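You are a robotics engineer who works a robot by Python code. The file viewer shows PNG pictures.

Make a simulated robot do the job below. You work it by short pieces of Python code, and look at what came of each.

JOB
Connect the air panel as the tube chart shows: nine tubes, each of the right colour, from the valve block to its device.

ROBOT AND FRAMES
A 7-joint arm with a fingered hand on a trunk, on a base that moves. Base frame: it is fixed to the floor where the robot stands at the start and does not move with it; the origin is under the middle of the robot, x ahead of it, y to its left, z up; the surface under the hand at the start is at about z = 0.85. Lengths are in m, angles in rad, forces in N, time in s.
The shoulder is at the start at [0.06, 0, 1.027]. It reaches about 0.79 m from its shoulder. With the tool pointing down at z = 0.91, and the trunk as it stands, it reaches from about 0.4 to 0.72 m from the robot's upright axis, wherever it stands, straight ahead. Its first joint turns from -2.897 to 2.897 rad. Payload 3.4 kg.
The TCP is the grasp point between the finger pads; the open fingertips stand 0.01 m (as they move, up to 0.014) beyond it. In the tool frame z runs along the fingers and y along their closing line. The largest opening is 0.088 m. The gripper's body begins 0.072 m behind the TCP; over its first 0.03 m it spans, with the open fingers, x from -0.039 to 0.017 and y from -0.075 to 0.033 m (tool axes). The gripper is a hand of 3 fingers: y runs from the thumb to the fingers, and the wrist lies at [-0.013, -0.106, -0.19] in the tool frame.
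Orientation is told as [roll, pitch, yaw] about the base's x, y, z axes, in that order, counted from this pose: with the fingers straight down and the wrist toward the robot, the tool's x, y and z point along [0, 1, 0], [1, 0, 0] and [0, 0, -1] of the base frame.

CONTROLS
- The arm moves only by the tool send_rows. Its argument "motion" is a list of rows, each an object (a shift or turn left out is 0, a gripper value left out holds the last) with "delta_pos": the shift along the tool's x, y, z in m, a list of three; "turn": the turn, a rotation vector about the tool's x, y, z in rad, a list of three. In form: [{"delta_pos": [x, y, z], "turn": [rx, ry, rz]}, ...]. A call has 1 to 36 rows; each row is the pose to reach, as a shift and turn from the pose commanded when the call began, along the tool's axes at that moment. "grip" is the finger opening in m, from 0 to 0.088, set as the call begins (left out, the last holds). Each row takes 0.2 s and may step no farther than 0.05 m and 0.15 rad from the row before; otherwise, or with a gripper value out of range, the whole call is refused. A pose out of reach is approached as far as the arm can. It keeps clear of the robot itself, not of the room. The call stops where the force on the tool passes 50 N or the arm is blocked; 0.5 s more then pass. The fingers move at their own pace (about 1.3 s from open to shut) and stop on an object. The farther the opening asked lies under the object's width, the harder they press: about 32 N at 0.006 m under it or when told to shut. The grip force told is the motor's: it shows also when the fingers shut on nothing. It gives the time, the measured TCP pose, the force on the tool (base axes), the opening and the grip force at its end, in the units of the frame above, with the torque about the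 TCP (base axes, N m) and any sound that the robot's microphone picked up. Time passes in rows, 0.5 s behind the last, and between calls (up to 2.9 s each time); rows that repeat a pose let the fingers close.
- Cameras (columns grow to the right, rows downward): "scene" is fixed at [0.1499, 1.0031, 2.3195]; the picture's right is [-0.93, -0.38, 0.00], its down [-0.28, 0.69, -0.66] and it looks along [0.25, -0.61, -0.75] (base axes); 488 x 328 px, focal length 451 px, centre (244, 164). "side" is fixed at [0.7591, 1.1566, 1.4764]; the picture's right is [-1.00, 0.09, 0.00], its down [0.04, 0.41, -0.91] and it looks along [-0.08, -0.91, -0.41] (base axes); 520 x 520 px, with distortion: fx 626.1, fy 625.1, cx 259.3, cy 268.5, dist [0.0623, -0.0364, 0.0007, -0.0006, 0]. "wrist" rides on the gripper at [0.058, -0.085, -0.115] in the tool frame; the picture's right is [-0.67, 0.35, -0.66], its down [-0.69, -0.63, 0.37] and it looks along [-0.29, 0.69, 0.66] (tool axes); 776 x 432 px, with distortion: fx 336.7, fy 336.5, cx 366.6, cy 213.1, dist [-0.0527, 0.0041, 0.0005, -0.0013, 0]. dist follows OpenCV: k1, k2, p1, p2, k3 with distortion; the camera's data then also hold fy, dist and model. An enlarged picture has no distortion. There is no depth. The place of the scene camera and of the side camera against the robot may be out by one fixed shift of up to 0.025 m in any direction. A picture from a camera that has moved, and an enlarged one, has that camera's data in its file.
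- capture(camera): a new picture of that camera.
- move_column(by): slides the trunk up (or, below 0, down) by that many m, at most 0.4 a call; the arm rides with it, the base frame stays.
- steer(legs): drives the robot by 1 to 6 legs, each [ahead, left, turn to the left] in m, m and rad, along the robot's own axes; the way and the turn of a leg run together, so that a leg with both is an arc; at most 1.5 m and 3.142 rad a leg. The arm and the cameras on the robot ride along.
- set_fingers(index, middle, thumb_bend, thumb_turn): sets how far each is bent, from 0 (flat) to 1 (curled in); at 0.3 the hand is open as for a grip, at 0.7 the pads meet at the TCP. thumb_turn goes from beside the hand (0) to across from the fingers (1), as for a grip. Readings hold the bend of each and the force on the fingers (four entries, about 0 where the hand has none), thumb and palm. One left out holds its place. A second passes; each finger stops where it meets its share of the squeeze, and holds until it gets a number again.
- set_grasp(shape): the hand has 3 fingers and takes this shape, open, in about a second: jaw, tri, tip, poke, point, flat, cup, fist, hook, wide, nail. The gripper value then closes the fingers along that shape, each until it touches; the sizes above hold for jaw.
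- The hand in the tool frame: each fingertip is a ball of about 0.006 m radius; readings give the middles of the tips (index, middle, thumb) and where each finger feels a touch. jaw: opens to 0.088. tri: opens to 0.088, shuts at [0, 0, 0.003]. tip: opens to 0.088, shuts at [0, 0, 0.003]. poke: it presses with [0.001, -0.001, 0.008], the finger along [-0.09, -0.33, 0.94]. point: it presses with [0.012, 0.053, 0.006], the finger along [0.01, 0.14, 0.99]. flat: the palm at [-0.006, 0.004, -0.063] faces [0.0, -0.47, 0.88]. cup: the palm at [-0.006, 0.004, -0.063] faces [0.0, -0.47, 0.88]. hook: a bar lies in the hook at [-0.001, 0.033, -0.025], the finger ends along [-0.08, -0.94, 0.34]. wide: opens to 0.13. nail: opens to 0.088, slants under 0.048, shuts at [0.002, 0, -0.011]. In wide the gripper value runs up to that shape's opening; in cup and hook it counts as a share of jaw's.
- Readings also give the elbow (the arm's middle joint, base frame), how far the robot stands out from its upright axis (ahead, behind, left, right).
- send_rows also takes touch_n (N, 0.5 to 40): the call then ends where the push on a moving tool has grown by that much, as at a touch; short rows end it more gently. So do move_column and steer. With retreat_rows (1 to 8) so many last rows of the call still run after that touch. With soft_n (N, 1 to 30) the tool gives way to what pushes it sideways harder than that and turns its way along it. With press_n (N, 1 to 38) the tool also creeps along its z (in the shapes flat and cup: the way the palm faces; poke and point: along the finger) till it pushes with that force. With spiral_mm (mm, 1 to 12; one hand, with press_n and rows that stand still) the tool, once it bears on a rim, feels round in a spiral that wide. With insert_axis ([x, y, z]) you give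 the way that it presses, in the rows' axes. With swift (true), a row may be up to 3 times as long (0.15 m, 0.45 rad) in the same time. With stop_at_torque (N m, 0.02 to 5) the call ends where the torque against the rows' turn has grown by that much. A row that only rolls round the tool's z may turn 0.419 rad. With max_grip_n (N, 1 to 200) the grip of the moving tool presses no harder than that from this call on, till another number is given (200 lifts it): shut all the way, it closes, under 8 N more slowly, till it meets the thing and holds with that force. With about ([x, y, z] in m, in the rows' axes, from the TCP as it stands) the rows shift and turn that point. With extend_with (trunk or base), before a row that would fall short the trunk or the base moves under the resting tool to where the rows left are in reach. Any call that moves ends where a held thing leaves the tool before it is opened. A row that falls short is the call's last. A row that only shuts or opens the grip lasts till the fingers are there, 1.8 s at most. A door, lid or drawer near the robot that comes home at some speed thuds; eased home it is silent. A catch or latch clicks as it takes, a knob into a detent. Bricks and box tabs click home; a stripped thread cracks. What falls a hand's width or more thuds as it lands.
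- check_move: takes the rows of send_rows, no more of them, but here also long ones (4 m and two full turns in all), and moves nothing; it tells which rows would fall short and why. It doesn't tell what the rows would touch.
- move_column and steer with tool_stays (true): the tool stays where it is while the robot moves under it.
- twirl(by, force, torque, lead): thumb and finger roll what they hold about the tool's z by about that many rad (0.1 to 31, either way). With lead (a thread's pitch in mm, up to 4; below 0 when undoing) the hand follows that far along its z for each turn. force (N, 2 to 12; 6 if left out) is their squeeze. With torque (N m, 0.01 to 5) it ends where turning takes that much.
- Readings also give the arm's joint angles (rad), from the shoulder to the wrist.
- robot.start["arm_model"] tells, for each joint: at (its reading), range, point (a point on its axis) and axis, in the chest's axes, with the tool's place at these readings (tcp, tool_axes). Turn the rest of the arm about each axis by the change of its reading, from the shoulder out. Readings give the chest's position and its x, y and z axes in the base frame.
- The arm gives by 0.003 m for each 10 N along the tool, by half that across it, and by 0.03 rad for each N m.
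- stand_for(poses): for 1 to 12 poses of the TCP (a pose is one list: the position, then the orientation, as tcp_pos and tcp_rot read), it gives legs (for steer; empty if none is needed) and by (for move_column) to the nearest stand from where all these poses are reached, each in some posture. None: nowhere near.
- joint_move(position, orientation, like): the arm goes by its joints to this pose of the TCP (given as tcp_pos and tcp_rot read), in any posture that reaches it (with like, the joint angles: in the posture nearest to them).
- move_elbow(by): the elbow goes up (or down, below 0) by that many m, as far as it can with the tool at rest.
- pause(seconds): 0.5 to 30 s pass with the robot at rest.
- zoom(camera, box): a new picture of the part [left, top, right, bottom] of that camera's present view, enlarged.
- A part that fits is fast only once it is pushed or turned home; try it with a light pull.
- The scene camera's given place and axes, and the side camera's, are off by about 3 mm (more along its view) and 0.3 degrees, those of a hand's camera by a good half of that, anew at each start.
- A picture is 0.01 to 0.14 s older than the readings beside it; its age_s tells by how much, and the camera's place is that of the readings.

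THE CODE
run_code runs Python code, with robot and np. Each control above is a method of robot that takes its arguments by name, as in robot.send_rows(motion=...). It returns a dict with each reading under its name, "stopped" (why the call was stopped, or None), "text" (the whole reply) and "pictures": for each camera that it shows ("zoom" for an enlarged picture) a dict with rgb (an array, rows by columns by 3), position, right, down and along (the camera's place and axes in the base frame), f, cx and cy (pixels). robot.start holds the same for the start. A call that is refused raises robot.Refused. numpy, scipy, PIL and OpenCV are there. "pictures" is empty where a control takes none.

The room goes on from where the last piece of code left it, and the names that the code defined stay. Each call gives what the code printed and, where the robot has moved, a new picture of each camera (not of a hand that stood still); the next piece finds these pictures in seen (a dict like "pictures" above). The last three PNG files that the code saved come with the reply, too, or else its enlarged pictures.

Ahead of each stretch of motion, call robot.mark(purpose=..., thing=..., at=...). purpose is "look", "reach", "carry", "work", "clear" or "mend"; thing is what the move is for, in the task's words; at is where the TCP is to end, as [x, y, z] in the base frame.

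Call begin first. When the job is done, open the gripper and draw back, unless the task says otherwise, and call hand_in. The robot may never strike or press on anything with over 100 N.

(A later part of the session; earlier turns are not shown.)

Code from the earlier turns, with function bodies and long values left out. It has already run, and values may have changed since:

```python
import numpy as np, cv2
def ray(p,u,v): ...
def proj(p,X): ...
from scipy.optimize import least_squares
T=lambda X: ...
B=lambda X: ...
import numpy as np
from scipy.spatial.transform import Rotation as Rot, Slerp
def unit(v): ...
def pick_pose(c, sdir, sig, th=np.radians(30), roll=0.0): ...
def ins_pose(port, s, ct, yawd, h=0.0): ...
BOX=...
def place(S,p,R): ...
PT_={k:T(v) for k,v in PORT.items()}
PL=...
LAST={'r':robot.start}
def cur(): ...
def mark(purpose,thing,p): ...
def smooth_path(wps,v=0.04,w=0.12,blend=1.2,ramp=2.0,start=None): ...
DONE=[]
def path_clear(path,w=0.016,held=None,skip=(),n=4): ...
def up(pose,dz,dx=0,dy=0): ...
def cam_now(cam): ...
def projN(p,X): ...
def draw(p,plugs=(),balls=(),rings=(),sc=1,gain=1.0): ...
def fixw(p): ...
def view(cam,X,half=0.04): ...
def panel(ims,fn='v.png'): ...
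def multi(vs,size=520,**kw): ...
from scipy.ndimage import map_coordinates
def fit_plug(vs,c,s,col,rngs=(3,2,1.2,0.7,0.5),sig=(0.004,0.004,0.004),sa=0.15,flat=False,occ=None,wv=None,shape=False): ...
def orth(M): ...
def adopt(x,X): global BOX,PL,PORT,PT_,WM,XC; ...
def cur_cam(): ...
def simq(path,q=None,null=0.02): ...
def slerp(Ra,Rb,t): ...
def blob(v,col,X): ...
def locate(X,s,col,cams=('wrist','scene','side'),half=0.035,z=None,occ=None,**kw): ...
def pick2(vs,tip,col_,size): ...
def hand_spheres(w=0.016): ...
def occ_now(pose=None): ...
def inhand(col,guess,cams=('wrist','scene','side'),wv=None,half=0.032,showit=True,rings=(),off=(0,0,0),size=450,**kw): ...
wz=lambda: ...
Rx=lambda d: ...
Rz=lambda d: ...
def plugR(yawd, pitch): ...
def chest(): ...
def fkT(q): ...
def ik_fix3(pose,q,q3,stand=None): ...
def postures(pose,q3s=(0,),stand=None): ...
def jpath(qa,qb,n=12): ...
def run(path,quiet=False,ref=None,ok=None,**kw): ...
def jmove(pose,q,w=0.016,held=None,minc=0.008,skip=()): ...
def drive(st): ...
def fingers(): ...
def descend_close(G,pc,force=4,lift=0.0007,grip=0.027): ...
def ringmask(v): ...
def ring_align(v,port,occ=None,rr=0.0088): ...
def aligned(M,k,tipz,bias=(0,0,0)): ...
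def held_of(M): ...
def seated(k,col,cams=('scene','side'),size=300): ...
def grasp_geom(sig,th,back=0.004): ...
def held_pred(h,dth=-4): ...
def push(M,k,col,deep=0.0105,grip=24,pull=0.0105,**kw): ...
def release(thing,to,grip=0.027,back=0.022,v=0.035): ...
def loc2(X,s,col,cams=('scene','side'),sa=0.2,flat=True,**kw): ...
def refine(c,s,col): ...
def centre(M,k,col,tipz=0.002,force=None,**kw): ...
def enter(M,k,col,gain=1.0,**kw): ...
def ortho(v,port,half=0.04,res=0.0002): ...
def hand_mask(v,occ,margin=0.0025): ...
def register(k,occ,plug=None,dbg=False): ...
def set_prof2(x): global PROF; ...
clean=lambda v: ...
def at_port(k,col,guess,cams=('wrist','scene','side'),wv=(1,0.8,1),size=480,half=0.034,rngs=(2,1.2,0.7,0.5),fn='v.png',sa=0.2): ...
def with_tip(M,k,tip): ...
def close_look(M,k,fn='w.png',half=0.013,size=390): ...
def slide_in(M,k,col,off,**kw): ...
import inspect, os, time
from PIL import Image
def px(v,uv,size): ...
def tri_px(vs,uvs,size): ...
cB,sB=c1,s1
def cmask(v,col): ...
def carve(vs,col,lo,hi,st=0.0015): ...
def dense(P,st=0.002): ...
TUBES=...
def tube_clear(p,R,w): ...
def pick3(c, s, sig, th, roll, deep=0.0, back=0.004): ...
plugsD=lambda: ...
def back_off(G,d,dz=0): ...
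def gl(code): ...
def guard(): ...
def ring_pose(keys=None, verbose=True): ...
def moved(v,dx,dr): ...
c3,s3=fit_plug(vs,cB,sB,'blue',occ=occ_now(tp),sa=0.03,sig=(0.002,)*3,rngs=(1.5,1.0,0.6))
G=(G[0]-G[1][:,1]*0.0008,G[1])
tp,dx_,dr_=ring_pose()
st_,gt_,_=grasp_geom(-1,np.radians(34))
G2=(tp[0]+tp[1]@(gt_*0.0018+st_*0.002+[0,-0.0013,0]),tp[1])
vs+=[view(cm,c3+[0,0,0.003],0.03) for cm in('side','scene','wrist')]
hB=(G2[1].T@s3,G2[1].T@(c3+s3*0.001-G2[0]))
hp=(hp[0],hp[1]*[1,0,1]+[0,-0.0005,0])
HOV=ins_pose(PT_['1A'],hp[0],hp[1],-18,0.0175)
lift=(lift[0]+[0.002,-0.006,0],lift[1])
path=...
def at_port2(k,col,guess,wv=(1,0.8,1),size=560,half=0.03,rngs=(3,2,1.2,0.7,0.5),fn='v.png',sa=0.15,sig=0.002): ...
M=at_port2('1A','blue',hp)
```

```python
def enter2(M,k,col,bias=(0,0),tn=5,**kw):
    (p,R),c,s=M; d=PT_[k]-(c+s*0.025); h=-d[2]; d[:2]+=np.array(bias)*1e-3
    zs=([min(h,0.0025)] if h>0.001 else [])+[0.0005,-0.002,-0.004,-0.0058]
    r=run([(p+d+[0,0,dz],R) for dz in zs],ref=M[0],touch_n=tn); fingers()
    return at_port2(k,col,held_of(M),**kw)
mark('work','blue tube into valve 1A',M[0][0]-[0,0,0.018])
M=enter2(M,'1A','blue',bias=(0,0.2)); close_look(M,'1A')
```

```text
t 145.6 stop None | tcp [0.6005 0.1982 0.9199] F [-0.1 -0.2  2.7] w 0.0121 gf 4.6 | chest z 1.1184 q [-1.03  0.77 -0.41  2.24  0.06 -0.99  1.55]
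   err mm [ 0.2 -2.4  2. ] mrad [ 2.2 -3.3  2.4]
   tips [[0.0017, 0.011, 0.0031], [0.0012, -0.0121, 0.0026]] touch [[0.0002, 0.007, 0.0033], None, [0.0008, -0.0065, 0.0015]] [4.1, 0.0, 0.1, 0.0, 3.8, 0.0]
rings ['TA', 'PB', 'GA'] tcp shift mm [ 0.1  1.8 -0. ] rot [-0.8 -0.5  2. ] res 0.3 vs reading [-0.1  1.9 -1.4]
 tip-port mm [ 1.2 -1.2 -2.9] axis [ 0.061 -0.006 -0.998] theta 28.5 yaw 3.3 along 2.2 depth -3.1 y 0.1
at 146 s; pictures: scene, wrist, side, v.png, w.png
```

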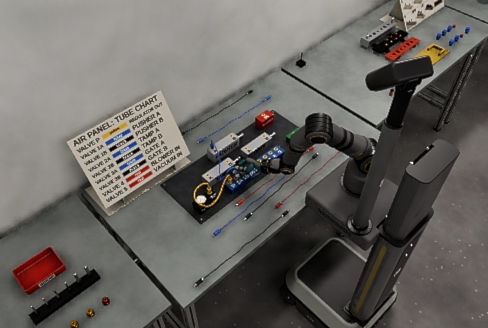

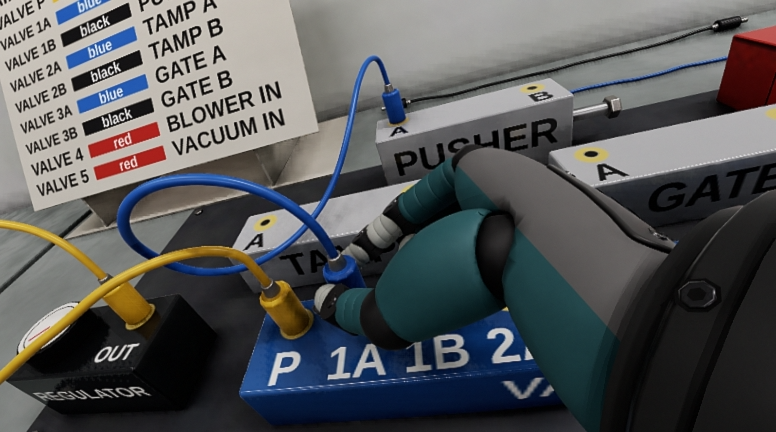

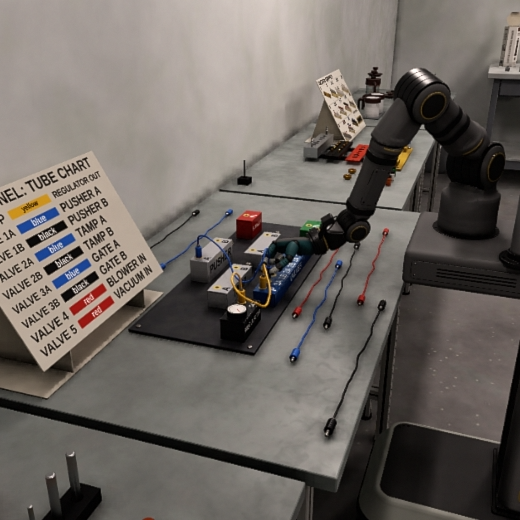

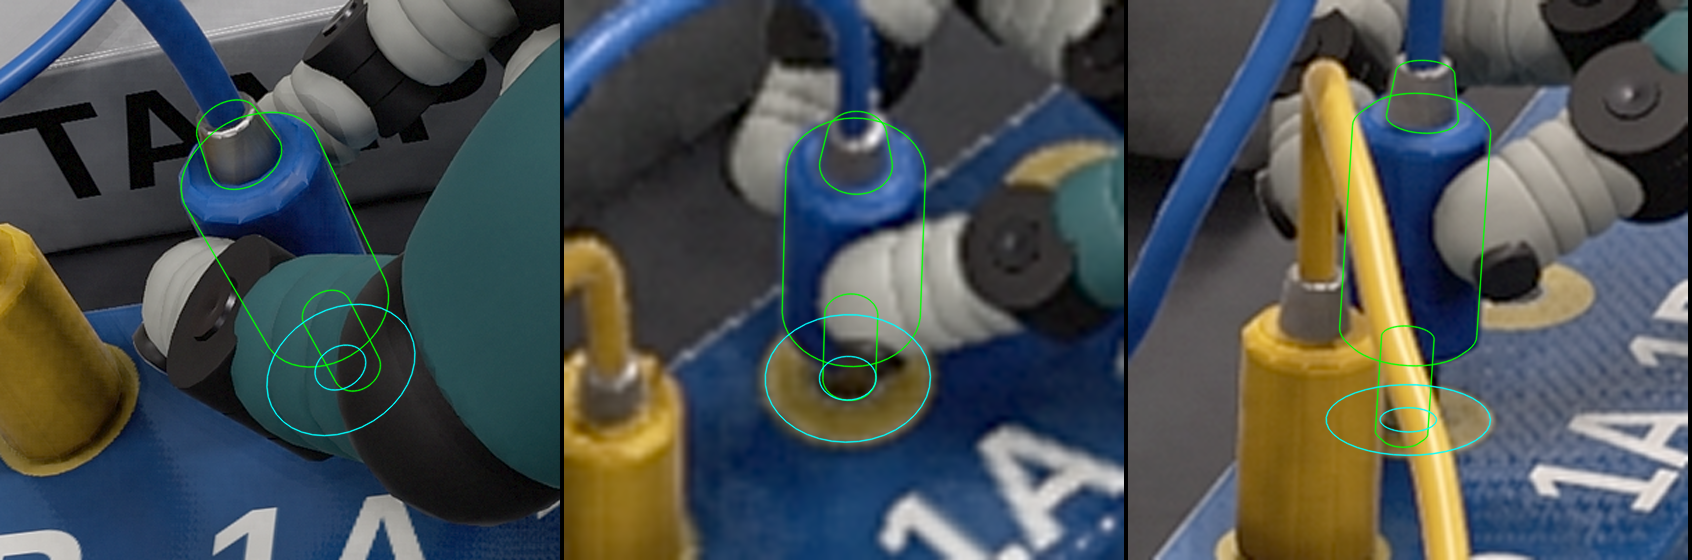

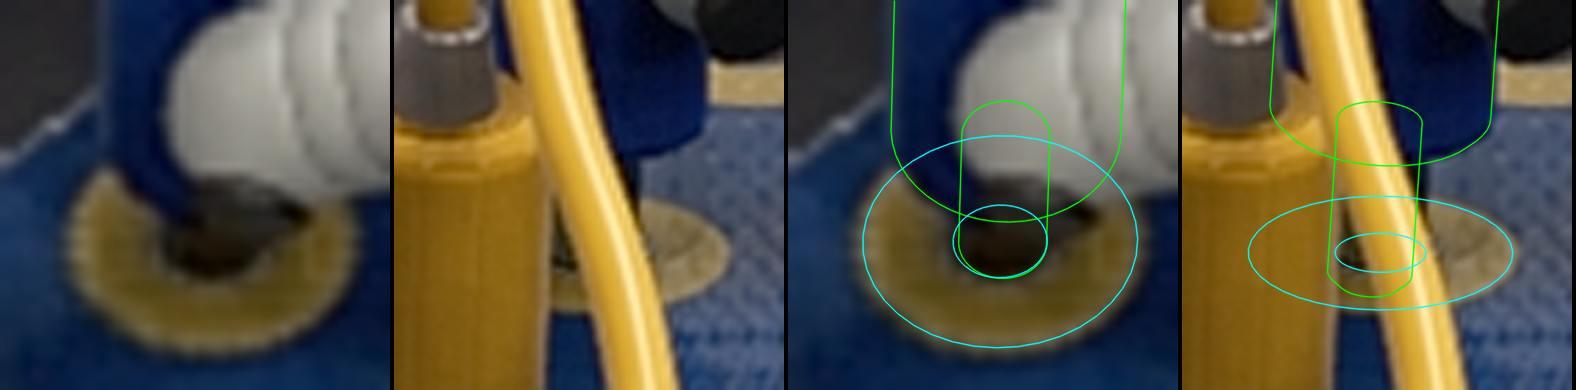

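```python
def push2(M,k,col,deep=0.0105,grip=24,pull=0.0125,look=True,**kw):
    (p,R),c,s=M; left=(c+s*0.025)[2]-PT_[k][2]+0.012; D=left+deep
    lat=-(c-PT_[k])*[1,1,0]*0.8
    path=[(p+lat*min(1,2*f)+[0,0,-D*f],R) for f in(0.12,0.4,0.7,0.93,1.0,1.0)]
    if pull: path+=[(p+lat+[0,0,-D+pull*f],R) for f in(0.55,1.0)]
    r=run(path,ref=M[0],max_grip_n=grip); fingers(); print('  ',[l for l in r['text'].split('\n') if 'heard' in l or 'stopped' in l])
    pc=cur(); g=(pc[1].T@[0,0,-1.],pc[1].T@(PT_[k]+[0,0,0.013]-pc[0]))
    return r,at_port2(k,col,g,**kw)
r,M2=push2(with_tip(M,'1A',(0.4,-0.4,-3.1)),'1A','blue')
```

```text
t 147.7 stop None | tcp [0.6    0.2011 0.9087] F [ 0.5  1.5 -2.4] w 0.0087 gf 24.1 | chest z 1.1181 q [-1.03  0.81 -0.4   2.22  0.07 -1.    1.57]
   err mm [-1.4  0.9 -2.9] mrad [-1.   6.5 -0.8]
   tips [[0.0, 0.0096, 0.0024], [0.0017, -0.0085, 0.0007]] touch [[-0.0006, 0.0075, 0.0021], None, [0.0008, -0.005, 0.0015]] [19.3, 0.0, 0.0, 0.0, 20.1, 0.0]
   ['heard: snap']
rings ['TA', 'PB', 'GA'] tcp shift mm [ 0.5  1.2 -0.5] rot [-0.5 -0.3  1.1] res 0.3 vs reading [ 0.5  0.9 -0.4]
 tip-port mm [  1.6  -1.4 -11.8] axis [ 0.046  0.003 -0.999] theta 28.7 yaw 2.7 along 1.0 depth -5.2 y 1.6
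at 148 s; pictures: scene, wrist, side, v.png
```

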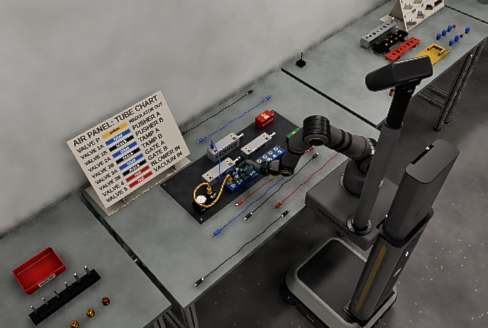

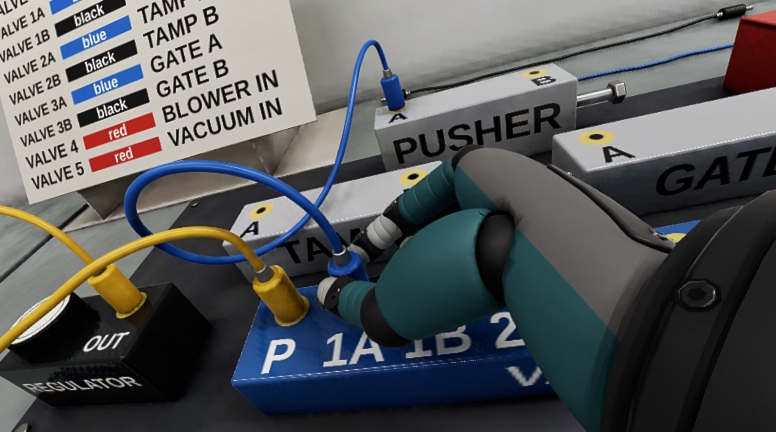

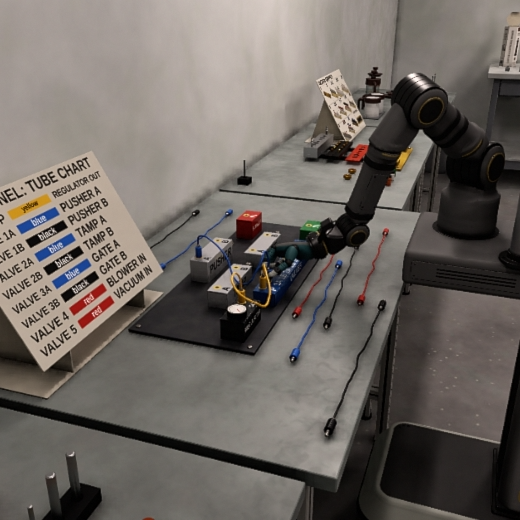

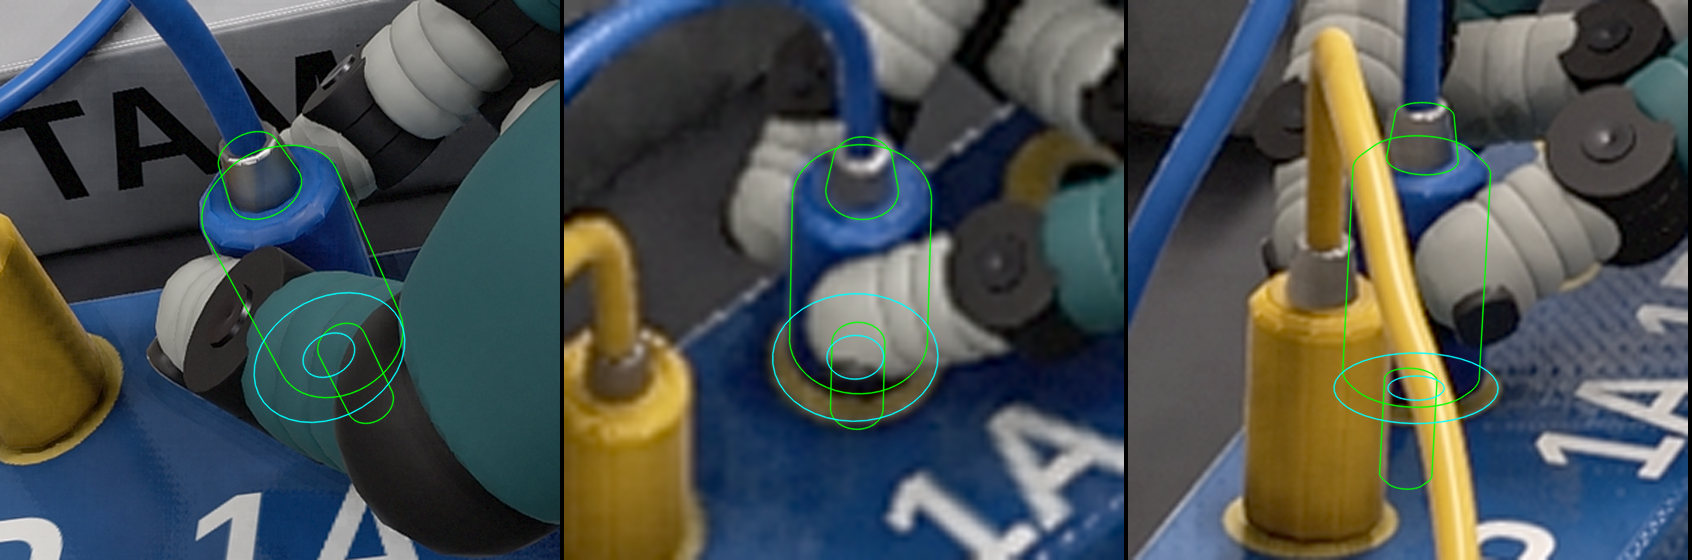

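```python
DONE.append('1A'); guard()
for f in os.listdir('.'):
    if f.endswith('.png'): os.remove(f)
class Rod:
    # node 0 / -1: barrel fronts; node 1 / -2: collars.  weights in metres of tube
    def __init__(o,x,Lg=0.09,gj=0.8,wp=0.3,mu=0.6,L=0.405,n=26):
        o.n=n; o.l=np.r_[0.032,np.full(n,L/n),0.032]; o.x=np.array(x,float); o.EI=Lg**3; o.GJ=gj*Lg**3/L; o.mu=mu
        o.w=np.r_[wp*0.6,wp*0.4,np.full(n-1,L/n),wp*0.4,wp*0.6]; o.r=np.r_[0.0073,0.006,np.full(n-1,0.002),0.006,0.0073]
        o.lb=(o.l[1:]+o.l[:-1])/2; o.lb[[0,-1]]=L/n/2; o.fix={}; o.u={}; o.th=0; o.v=np.zeros_like(o.x); o.obs=np.zeros((0,4))
        o.box=np.array([[b[0],b[1],b[2],b[3],b[4]] for k,b in BOX.items() if k in('valve','tamp','push','gate','blow','vac','reg','plate')],float)
    @staticmethod
    def straight(a,b,n=26,L=0.405,**kw):
        a=np.array(a,float); b=np.array(b,float); d=unit(b-a); A=a+d*0.019; Bq=b-d*0.019; t=np.linspace(0,1,n+1)[:,None]
        x=A+(Bq-A)*t+np.cross(d,[0,0,1])*0.004*np.sin(t*6*np.pi); x[1:-1,2]=0.853
        return Rod(np.r_[[a-d*0.013],x,[b+d*0.013]],n=n,L=L,**kw)
    def plug(o,e):
        f,c=(o.x[0],o.x[1]) if e==0 else (o.x[-1],o.x[-2]); s=unit(f-c); return f-s*0.013,s
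    def hold(o,e,c,s,u): o.fix[e]=(c+s*0.013,c-s*0.019); o.u[e]=u
    def ang(o,t):
        u=unit(o.u[0]-t[0]*(o.u[0]@t[0]))
        for i in range(len(t)-1): u=u-(u@t[i+1])/(1+t[i]@t[i+1])*(t[i]+t[i+1])
        return np.arctan2(np.cross(u,o.u[1])@t[-1],u@o.u[1])
    def step(o,damp=0.25):
        x=o.x; N=len(x); e=np.diff(x,axis=0); ln=np.linalg.norm(e,axis=1); t=e/ln[:,None]
        g=np.zeros((N,3)); g[:,2]+=o.w; H=np.zeros((N,3,N,3)); I3=np.eye(3); ar=np.arange(N-1); ks=4000.
        f=ks*(ln-o.l); g[1:]+=f[:,None]*t; g[:-1]-=f[:,None]*t; tt=t[:,:,None]*t[:,None,:]; K=ks*tt+(np.maximum(f,0)/ln)[:,None,None]*(I3-tt)
        H[ar,:,ar,:]+=K; H[ar+1,:,ar+1,:]+=K; H[ar,:,ar+1,:]-=K; H[ar+1,:,ar,:]-=K
        Pm=(I3-tt)/ln[:,None,None]; w=np.sqrt(o.EI/o.lb); J=np.zeros((N-2,3,N,3)); i=np.arange(N-2)
        J[i,:,i,:]=Pm[:-1]; J[i,:,i+1,:]=-Pm[:-1]-Pm[1:]; J[i,:,i+2,:]=Pm[1:]; J=(J*w[:,None,None,None]).reshape(-1,3*N); rb=((t[1:]-t[:-1])*w[:,None]).ravel()
        g+=(J.T@rb).reshape(N,3); H2=J.T@J
        if len(o.fix)==2:
            a=o.ang(t)-o.a0; o.th+=(a-o.th+np.pi)%(2*np.pi)-np.pi
            kb=2*np.cross(t[:-1],t[1:])/(1+(t[:-1]*t[1:]).sum(1))[:,None]; d=np.zeros((N,3)); A=kb/2/ln[:-1,None]; C=kb/2/ln[1:,None]
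            d[:-2]-=A; d[2:]+=C; d[1:-1]+=A-C; g+=o.GJ*o.th*d; H2+=o.GJ*np.outer(d,d)
        b=o.box; q=np.stack([np.clip(x[:,None,0],b[:,0],b[:,1]),np.clip(x[:,None,1],b[:,2],b[:,3]),np.minimum(x[:,None,2],b[:,4]-0.002)],-1)
        dv=x[:,None]-q; dv[...,2]+=1e-9; dd=np.linalg.norm(dv,axis=2); j=dd.argmin(1); i=np.arange(N); cons=[(dv[i,j]/dd[i,j][:,None],o.r+0.002-dd[i,j],300.),(np.tile([0,0,1.],(N,1)),0.851+o.r-x[:,2],300.)]
        if len(o.obs):
            dv=x[:,None]-o.obs[None,:,:3]; dd=np.linalg.norm(dv,axis=2); j=(dd-o.obs[:,3]).argmin(1); cons.append((dv[i,j]/dd[i,j][:,None],o.obs[j,3]+0.007-dd[i,j],40.))
        C=np.tile(I3*damp,(N,1,1))
        for nn,pen,kc in cons:
            on=pen>0; F=kc*pen*on; g-=F[:,None]*nn; n2=nn[:,:,None]*nn[:,None,:]
            C+=n2*(kc*(pen>-0.0007))[:,None,None]+(I3-n2)*(o.mu*np.minimum(F,0.5)/np.maximum(np.linalg.norm(o.v,axis=1),2e-5))[:,None,None]*(kc>100)
        H[i,:,i,:]+=C
        for en,(F,Cc) in o.fix.items():
            for k,X in zip((0,1) if en==0 else (N-1,N-2),(F,Cc)): H[k,:,k,:]+=1e6*I3; g[k]+=1e6*(x[k]-X)
        dx=-np.linalg.solve(H.reshape(3*N,3*N)+H2,g.ravel()).reshape(N,3); m=np.abs(dx).max()
        if m>0.002: dx*=0.002/m
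        o.x=x+dx; o.v=dx
    def carry(o,e,path,sub=14,settle=120,keep=None):
        # path: tool poses, the first is the grasp pose
        c,s=o.plug(e); p,R=path[0]; ct,st=R.T@(c-p),R.T@s; ut=unit(np.cross(st,[0.3,0.1,0.9])); o.hold(e,c,s,R@ut)
        if len(o.fix)==2: t=np.diff(o.x,axis=0); o.a0=o.ang(t/np.linalg.norm(t,axis=1)[:,None]); o.th=0
        for (pa,Ra),(pb,Rb) in zip(path[:-1],path[1:]):
            m=max(sub,int(np.linalg.norm(pb-pa)/0.0012)); rv=Rot.from_matrix(Rb@Ra.T).as_rotvec()
            for k in range(1,m+1):
                R=Rot.from_rotvec(rv*k/m).as_matrix()@Ra; o.hold(e,pa+(pb-pa)*k/m+R@ct,R@st,R@ut); o.step()
            if keep is not None: keep.append(o.x.copy())
        for k in range(settle): o.step()
def overlay(v,curves,size=800,gain=1.2):
    sc=size/max(v['rgb'].shape[:2]); im=draw(v,sc=sc,gain=gain)
    for x,col in curves: cv2.polylines(im,[np.round((projN(v,np.array([B(a) for a in x]))+0.5)*sc*16).astype(np.int32)],False,col,1,cv2.LINE_AA,4)
    return im
def arch(a,b,side,twist,**kw):
    a=PT_[a]; b=PT_[b]; n=26; t=np.linspace(0,1,n+1)[:,None]; d=unit((b-a)*[1,1,0]); sd=np.cross([0,0,1],d)*side
    x=a+[0,0,0.032]+(b-a)*(1-np.cos(np.pi*t))/2+[0,0,0.13]*np.sin(np.pi*t)+sd*0.06*np.sin(np.pi*t)**2
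    o=Rod(np.r_[[a],x,[b]],**kw); dn=np.array([0,0,-1.]); sd=np.cross([0,0,1],d); o.hold(0,a+[0,0,0.013],dn,sd); o.hold(1,b+[0,0,0.013],dn,sd); o.a0=0
    for k in range(500): o.u[1]=Rz(twist*min(1,k/100))@sd; o.step()
    return o
t0=time.time(); cs=[]
for Lg,col in((0.08,(255,0,0)),(0.11,(0,255,0))):
    for a_,b_,sd_,tw in(('REG','P',-1,0),('PA','1A',-1,0)):
        o=arch(a_,b_,sd_,tw,Lg=Lg); cs.append((o.x,col)); print(Lg,a_,np.degrees(o.th).round(),o.x[:,2].max().round(3))
print(time.time()-t0)
vw=[view(cm,np.array([0.66,0.27,0.93]),0.17) for cm in('scene','side')]
panel([overlay(v,cs) for v in vw],'v.png')
```

```text
0.08 REG -8.0 0.971
0.08 PA -13.0 0.984
0.11 REG 0.0 1.098
0.11 PA 0.0 1.089
3.3469464778900146
at 148 s; pictures: v.png
```

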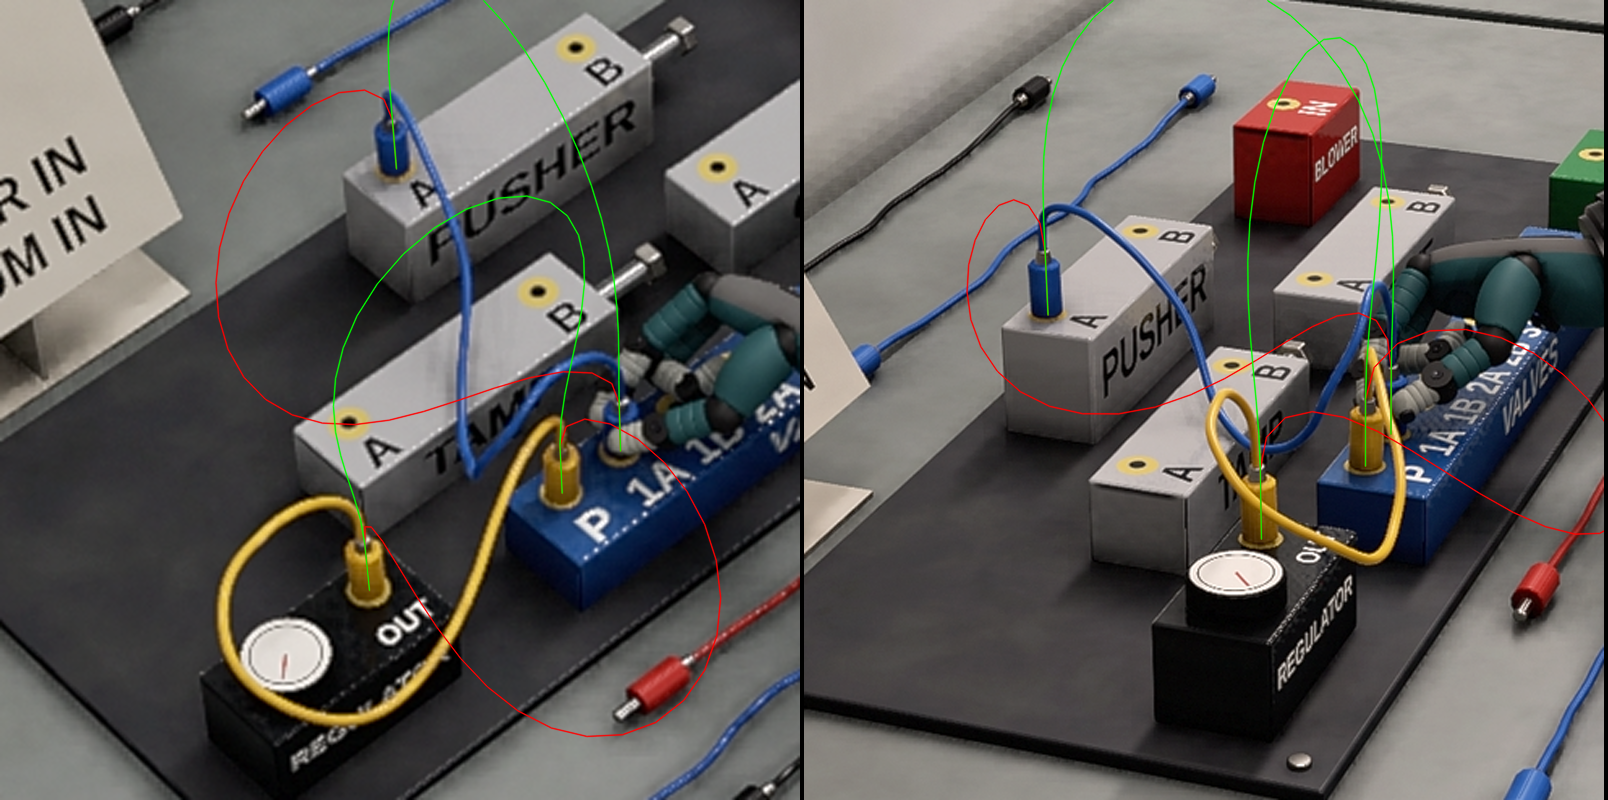

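```python
cs=[]
for tw,col in((-200,(255,0,0)),(-110,(255,0,255)),(110,(0,255,0)),(200,(0,255,255))):
    for a_,b_,sd_ in(('REG','P',-1),('PA','1A',-1)):
        o=arch(a_,b_,sd_,tw,Lg=0.072); cs.append((o.x,col)); print(tw,a_,np.degrees(o.th).round(),o.x[:,2].max().round(3),o.x[15].round(3))
panel([overlay(v,cs) for v in vw],'v.png')
```

```text
-200 REG 29.0 0.963 [0.533 0.352 0.868]
-200 PA 45.0 0.973 [0.738 0.264 0.881]
-110 REG 18.0 0.963 [0.504 0.325 0.874]
-110 PA 25.0 0.974 [0.722 0.289 0.891]
110 REG -33.0 0.961 [0.496 0.243 0.873]
110 PA -61.0 0.972 [0.677 0.304 0.891]
200 REG -42.0 0.959 [0.52  0.211 0.866]
200 PA -104.0 0.972 [0.66  0.305 0.897]
at 148 s; pictures: v.png
```

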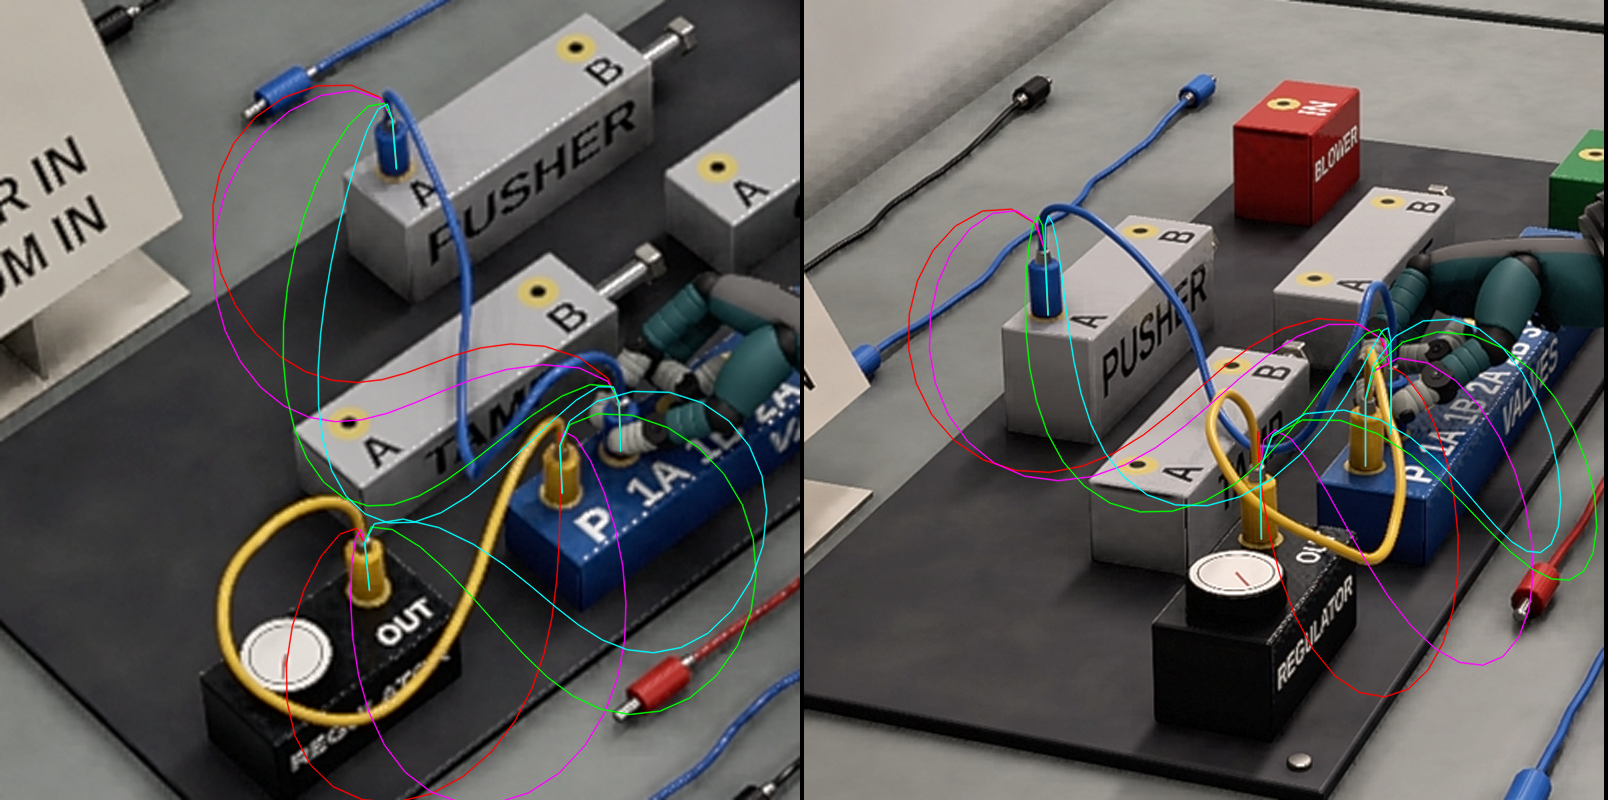

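```python
def dts(vs,col):
    out=[]
    for v in vs:
        m=cmask(v,col).astype(np.uint8); mm=v['f']/np.linalg.norm(B([0.66,0.2,0.92])-v['position'])*0.001
        thick=cv2.dilate(cv2.erode(m,np.ones((int(7*mm)|1,)*2,np.uint8)),np.ones((int(9*mm)|1,)*2,np.uint8)); m=m&(1-thick)
        out.append(cv2.distanceTransform(1-m,cv2.DIST_L2,3)/mm)
    return out
def score(x,vs,D):
    tot=[]
    for v,d in zip(vs,D):
        uv=projN(v,np.array([B(a) for a in x[3:-3]])); tot.append(np.minimum(map_coordinates(d,[uv[:,1],uv[:,0]],order=1,mode='nearest'),30).mean())
    return np.mean(tot)
best={}; t0=time.time()
for a_,b_,col,sg in(('REG','P','yel',-1),('PA','1A','blue',1)):
    D_=dts(vw,col); res_=[]
    for Lg in(0.072,0.08,0.088):
        for gj in(0.8,2.0):
            o=arch(a_,b_,-1,0,Lg=Lg,gj=gj); u0=o.u[1].copy()
            for tw in range(30,451,30):
                for k in range(90): o.u[1]=Rz(sg*(tw-30+min(30,k)))@u0; o.step()
                res_.append((round(score(o.x,vw,D_),1),Lg,gj,sg*tw,o.x.copy()))
    res_.sort(key=lambda t:t[0]); print([t[:4] for t in res_[:8]]); best[col]=res_
print(time.time()-t0)
panel([overlay(v,[(best[c_][i][4],cl) for c_ in best for i,cl in((0,(255,0,0)),(1,(0,255,0)))]) for v in vw],'v.png')
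```

```text
[(np.float64(6.2), 0.088, 0.8, -300), (np.float64(6.2), 0.088, 2.0, -270), (np.float64(8.3), 0.088, 2.0, -240), (np.float64(8.8), 0.088, 0.8, -330), (np.float64(9.0), 0.088, 2.0, -300), (np.float64(9.6), 0.088, 0.8, -360), (np.float64(9.9), 0.088, 0.8, -390), (np.float64(9.9), 0.088, 2.0, -330)]
[(np.float64(6.7), 0.088, 0.8, 360), (np.float64(6.7), 0.088, 2.0, 270), (np.float64(6.7), 0.088, 2.0, 300), (np.float64(7.0), 0.08, 2.0, 300), (np.float64(7.2), 0.088, 0.8, 390), (np.float64(7.6), 0.08, 0.8, 390), (np.float64(8.2), 0.08, 2.0, 270), (np.float64(8.6), 0.08, 0.8, 360)]
25.72509765625
at 148 s; pictures: v.png
```

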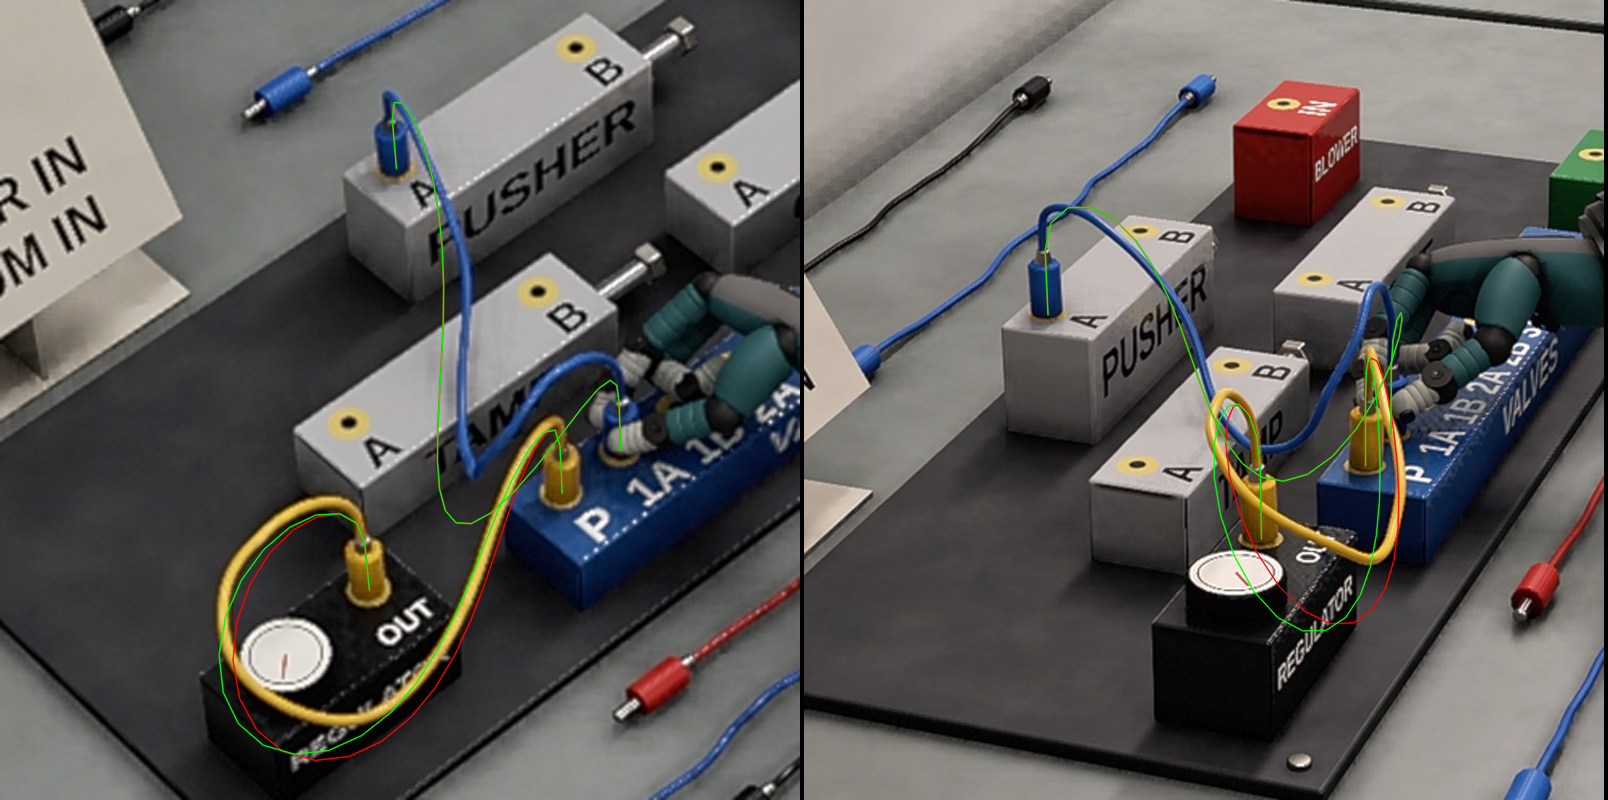

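```python
best={}; t0=time.time()
for a_,b_,col,sg in(('REG','P','yel',-1),('PA','1A','blue',1)):
    D_=dts(vw,col); res_=[]
    for Lg in(0.094,0.10,0.107,0.115):
        for gj in(0.8,1.5):
            o=arch(a_,b_,-1,0,Lg=0.085,gj=gj); u0=o.u[1].copy()
            for tw in range(30,421,30):
                if tw==210: o.EI=Lg**3; o.GJ=gj*Lg**3/0.405
                for k in range(60 if tw<210 else 160): o.u[1]=Rz(sg*(tw-30+min(30,k)))@u0; o.step()
                if tw>=210: res_.append((float(round(score(o.x,vw,D_),1)),Lg,gj,sg*tw,o.x.copy()))
    res_.sort(key=lambda t:t[0]); print([t[:4] for t in res_[:8]]); best[col]=res_
print(time.time()-t0)
panel([overlay(v,[(best[c_][i][4],cl) for c_ in best for i,cl in((0,(255,0,0)),(1,(0,255,0)))],size=650) for v in vw],'v.png')
```

```text
[(2.8, 0.094, 1.5, -270), (4.1, 0.1, 0.8, -330), (4.1, 0.1, 1.5, -300), (4.2, 0.1, 1.5, -270), (4.8, 0.094, 0.8, -330), (5.6, 0.107, 0.8, -360), (5.6, 0.107, 1.5, -300), (6.3, 0.094, 1.5, -300)]
[(5.6, 0.094, 0.8, 390), (5.9, 0.094, 1.5, 300), (6.0, 0.1, 1.5, 330), (6.3, 0.1, 1.5, 300), (6.7, 0.094, 1.5, 330), (8.1, 0.094, 0.8, 420), (8.8, 0.1, 1.5, 360), (9.0, 0.094, 1.5, 270)]
46.99117136001587
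at 148 s; pictures: v.png
```

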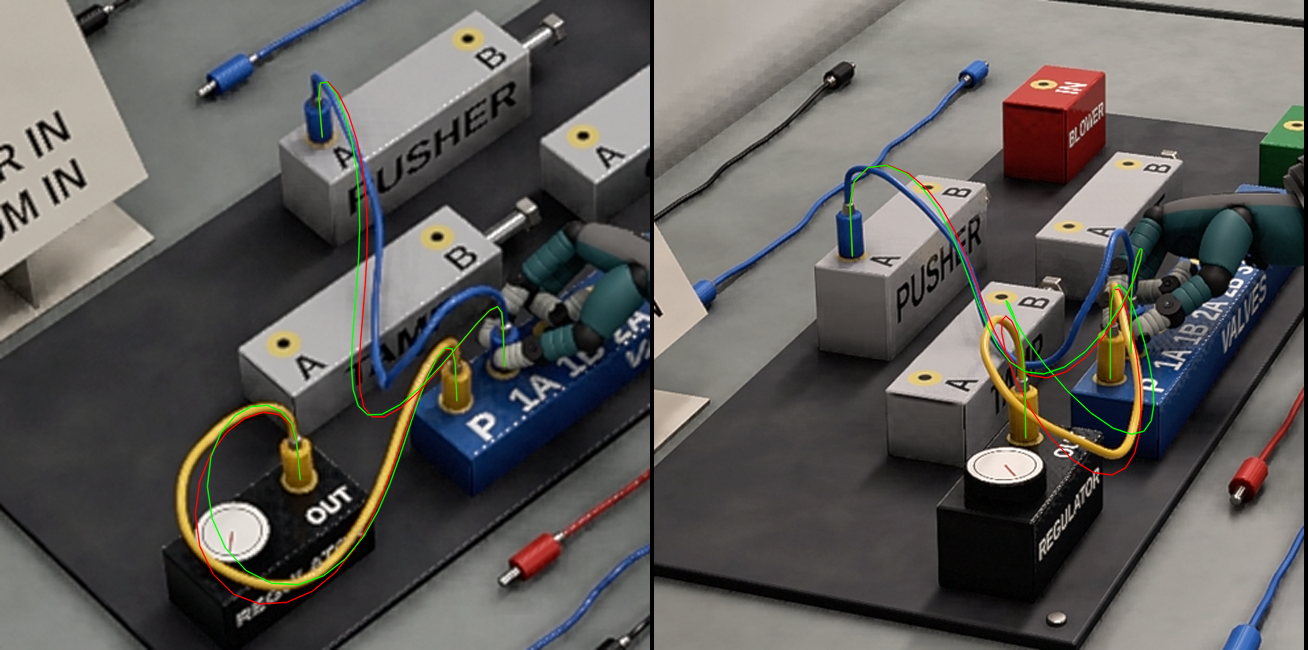

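```python
def snake(x0,vs,col,fixed=(True,True),wprior=0.02):
    D=dts(vs,col); n=len(x0); Rb=np.array([B(e) for e in np.eye(3)]); lo=2 if fixed[0] else 0; hi=n-2 if fixed[1] else n; l0=np.linalg.norm(np.diff(x0,axis=0),axis=1)
    D=[cv2.GaussianBlur(d,(0,0),1.0) for d in D]
    def full(z): x=x0.copy(); x[lo:hi]+=z.reshape(-1,3)*1e-3; return x
    def rs(z):
        x=full(z); d=(x-x0)*1e3; out=[z*wprior,np.diff(d,2,axis=0).ravel()*0.35,(np.linalg.norm(np.diff(x,axis=0),axis=1)-l0)*1e3*0.7]
        for v,dd in zip(vs,D):
            uv=projN(v,x[2:-2]@Rb); e=map_coordinates(dd,[uv[:,1],uv[:,0]],order=1,mode='nearest'); out.append(3*np.sqrt(np.log1p((e/6)**2)))
        return np.concatenate(out)
    return full(least_squares(rs,np.zeros((hi-lo)*3),diff_step=None,max_nfev=40).x)
TUB={c_:snake(best[c_][0][4],vw,c_) for c_ in best}; TUB={'yel':TUB['yel'],'blue3':TUB['blue']}
def set_tubes():
    TUBES.clear(); TUBES.update({k:dense(x[1:-1]) for k,x in TUB.items()})
set_tubes()
def obstacles(extra=(),skip=()):
    P=[np.c_[dense(x[1:-1],0.005),np.full(len(dense(x[1:-1],0.005)),0.0)] for k,x in TUB.items() if k not in skip]
    P+=[np.array([[*(PT_[j]+[0,0,h]),0.004] for h in(0.005,0.012,0.02,0.026)]) for j in list(DONE)+list(extra)]
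    return np.concatenate(P)
def top(curves,hands=(),title='',sc=800,ext=(0.3,1.05,-0.35,0.5)):
    x0,x1,y0,y1=ext; im=np.full((int((x1-x0)*sc),int((y1-y0)*sc),3),235,np.uint8); f=lambda p:(int((y1-p[1])*sc),int((x1-p[0])*sc))
    for k in('plate','valve','tamp','push','gate','blow','vac','reg','foot'):
        b=BOX[k]; cv2.rectangle(im,f((b[0],b[2])),f((b[1],b[3])),(215,)*3 if k=='plate' else (170,)*3,-1)
    for k,p in PT_.items(): cv2.circle(im,f(p),4,(60,60,60) if k in DONE else (220,170,0),-1)
    for p,R in hands:
        for s in place(hand_spheres(0.012),p,R): cv2.circle(im,f(s),int(s[3]*sc),(0,150,150),1)
    for x,col in [(x,(130,130,130)) for x in TUB.values()]+list(curves):
        for i in range(len(x)-1): cv2.line(im,f(x[i]),f(x[i+1]),col,7 if i in(0,len(x)-2) else 1+int(max(0,x[i,2]-0.87)/0.035))
    cv2.putText(im,title,(5,18),0,0.55,(0,0,0),1); return im
def mid_pose(G,H,p,t): return (np.array(p,float),slerp(G[1],H[1],t))
def flat_pick(o,e,sig,th=35,roll=0.0):
    c,s=o.plug(e); return pick_pose(c,unit(s*[1,1,0]),sig,np.radians(th),roll)
def ins(k,sig,yw,th=30,h=0.0):
    s,g,ct=grasp_geom(sig,np.radians(th)); return ins_pose(PT_[k],s,ct,yw,h)
def sim_leg(o,e,sig,k,yw,vias=(),zc=1.0,th=33):
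    G=flat_pick(o,e,sig,th); H=ins(k,sig,yw,th,0.02); vias=list(vias)
    P=[np.r_[v,zc][:3] for v in vias] or [np.r_[(G[0][:2]+H[0][:2])/2,zc]]
    wps=[up(G,0.05)]+[mid_pose(G,H,p,(i+1)/(len(P)+1)) for i,p in enumerate(P)]+[up(H,0.04),H]
    path=[G]+smooth_path(wps,v=0.04,w=0.14,start=G)+[ins(k,sig,yw,th,0.0)]
    o.carry(e,path); return G,H
def new_rod(nm):
    o=Rod.straight(np.r_[PL[nm+'L'][:2],0.8585] if nm+'L' in PL else np.r_[PL[nm][0][:2],0.8585],np.r_[PL[nm+'R'][:2],0.8585] if nm+'L' in PL else np.r_[PL[nm][1][:2],0.8585],Lg=0.095,gj=1.2,wp=0.35,mu=0.7); o.obs=obstacles()
    for i in range(30): o.step()
    return o
print(PL)
panel([overlay(v,[(x,(255,0,0)) for x in TUB.values()],size=600) for v in vw],'v.png')
```

```text
{'yel': ((np.float64(0.8545699754222394), np.float64(0.1819144616449548)), (np.float64(0.8480699754222395), np.float64(-0.2542855383550452))), 'blue2': ((np.float64(0.8947699754222395), np.float64(0.1474144616449548)), (np.float64(0.8908699754222394), np.float64(-0.28808553835504513))), 'blue3': ((np.float64(0.9315699754222394), np.float64(0.07321446164495482)), (np.float64(0.9072699754222394), np.float64(-0.3650855383550452))), 'blk3': ((np.float64(0.9867699754222394), np.float64(0.1804144616449548)), (np.float64(0.9860699754222394), np.float64(-0.2530855383550452))), 'red1': ((np.float64(0.5159699754222394), np.float64(0.25741446164495485)), (np.float64(0.5165699754222395), np.float64(-0.18008553835504518))), 'blue1': ((np.float64(0.4727699754222395), np.float64(0.4182144616449548)), (np.float64(0.48976997542223943), np.float64(-0.019085538355045183))), 'blk1': ((np.float64(0.44416997542223946), np.float64(0.2789144616449548)), (np.float64(0.47296997542223945), np.float64(-0.15768553835504517))), 'red2': ((np.float64(0.4006699754222395),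 np.float64(0.1545144616449548)), (np.float64(0.41816997542223944), np.float64(-0.28278553835504516))), 'blk2': ((np.float64(0.36146997542223946), np.float64(0.5981144616449549)), (np.float64(0.35346997542223946), np.float64(0.1618144616449548)))}
at 148 s; pictures: v.png
```

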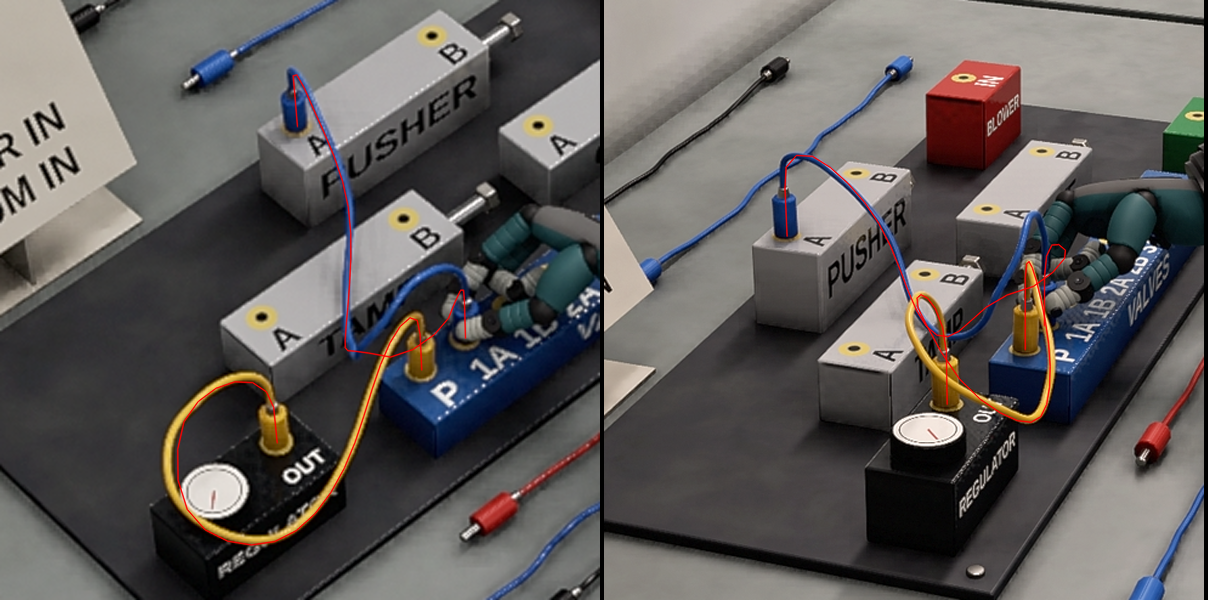

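```python
def snake_pts(x0,vs,pls,size,fixed=(True,True),wprior=0.01):
    n=len(x0); Rb=np.array([B(e) for e in np.eye(3)]); lo=2 if fixed[0] else 0; hi=n-2 if fixed[1] else n; l0=np.linalg.norm(np.diff(x0,axis=0),axis=1)
    PLs=[np.array([px(v,uv,size) for uv in pl]) for v,pl in zip(vs,pls)]; mm=[v['f']/np.linalg.norm(B(x0.mean(0))-v['position'])*0.001 for v in vs]
    def dseg(P,Q):
        a,b=Q[:-1][None],Q[1:][None]; d=b-a; t=np.clip(((P[:,None]-a)*d).sum(2)/(d*d).sum(2).clip(1e-9),0,1); return np.linalg.norm(P[:,None]-a-t[...,None]*d,axis=2).min(1)
    def full(z): x=x0.copy(); x[lo:hi]+=z.reshape(-1,3)*1e-3; return x
    def rs(z):
        x=full(z); out=[z*wprior,np.diff(x*1e3,2,axis=0)[1:-1].ravel()*0.15,np.diff(x*1e3,3,axis=0)[1:-1].ravel()*0.3,(np.linalg.norm(np.diff(x,axis=0),axis=1)-l0)*1e3*0.7]
        for v,P,m in zip(vs,PLs,mm):
            uv=projN(v,x@Rb); out+=[dseg(P,uv)/m,dseg(uv[2:-2],P)/m*0.5]
        return np.concatenate(out)
    return full(least_squares(rs,np.zeros((hi-lo)*3),max_nfev=60).x)
TUB['blue3']=snake_pts(best['blue'][0][4],vw,[[(293,90),(292,70),(305,82),(330,140),(345,200),(350,270),(348,330),(355,355),(375,325),(400,285),(430,266),(455,268),(464,295)],
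 [(182,190),(183,163),(197,156),(230,180),(270,228),(300,285),(320,325),(340,337),(370,322),(395,280),(412,235),(428,214),(440,225),(440,265)]],600)
set_tubes(); print(TUB['blue3'][2:-2:2].round(3))
t0=time.time(); ims=[]
def two(nm,legs,title):
    o=new_rod(nm); G1,H1=sim_leg(o,*legs[0]); x1=o.x.copy(); c,s=o.plug(legs[1][0]); G2,H2=sim_leg(o,*legs[1])
    print(title,'free plug',c.round(3),s.round(2),'twist',np.degrees(o.th).round(),'zmax',o.x[:,2].max().round(3)); return top([(x1,(255,120,120)),(o.x,(0,0,0))],[H2],title,sc=620),o
for nm,legs,ti in(('blk3',[(1,-1,'PB',-18),(0,1,'1B',105,[(0.85,0.2,1.03),(0.66,0.2,1.02)])],'blk3 R>PB L>1B'),
                  ('blk3',[(0,1,'PB',105),(1,-1,'1B',-18)],'blk3 L>PB R>1B'),
                  ('blk1',[(1,-1,'PB',-18),(0,1,'1B',105)],'blk1 R>PB L>1B'),
                  ('blk1',[(1,-1,'1B',-18),(0,1,'PB',105,[(0.6,0.3,1.03),(0.74,0.2,1.04)])],'blk1 R>1B L>PB')):
    ims.append(two(nm,legs,ti)[0])
print(time.time()-t0); panel(ims,'v.png')
```

```text
[[0.777 0.174 0.962]
 [0.753 0.182 0.968]
 [0.727 0.19  0.953]
 [0.705 0.199 0.934]
 [0.685 0.213 0.914]
 [0.666 0.231 0.899]
 [0.644 0.251 0.901]
 [0.623 0.266 0.918]
 [0.606 0.275 0.941]
 [0.598 0.266 0.967]
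 [0.599 0.24  0.978]
 [0.6   0.213 0.967]
 [0.6   0.201 0.94 ]]
blk3 R>PB L>1B free plug [0.991 0.196 0.857] [0.15 0.99 0.05] twist 130.0 zmax 1.009
blk3 L>PB R>1B free plug [ 0.972 -0.245  0.857] [ 0.48 -0.88  0.05] twist -170.0 zmax 0.985
blk1 R>PB L>1B free plug [0.463 0.267 0.857] [-0.8   0.6  -0.02] twist -42.0 zmax 1.07
blk1 R>1B L>PB free plug [0.434 0.294 0.857] [-0.02  1.    0.05] twist -139.0 zmax 1.005
5.640880823135376
at 148 s; pictures: none, as the robot has not moved
```

```python
def grid(ims,fn='v.png',n=3):
    h=max(i.shape[0] for i in ims); w=max(i.shape[1] for i in ims); R_=-(-len(ims)//n); out=np.zeros((R_*(h+4),min(n,len(ims))*(w+4),3),np.uint8)
    for k,i in enumerate(ims): out[k//n*(h+4):k//n*(h+4)+i.shape[0],k%n*(w+4):k%n*(w+4)+i.shape[1]]=i
    Image.fromarray(out).save(fn)
grid(ims,'v.png',2)
```

```text
at 148 s; pictures: v.png
```

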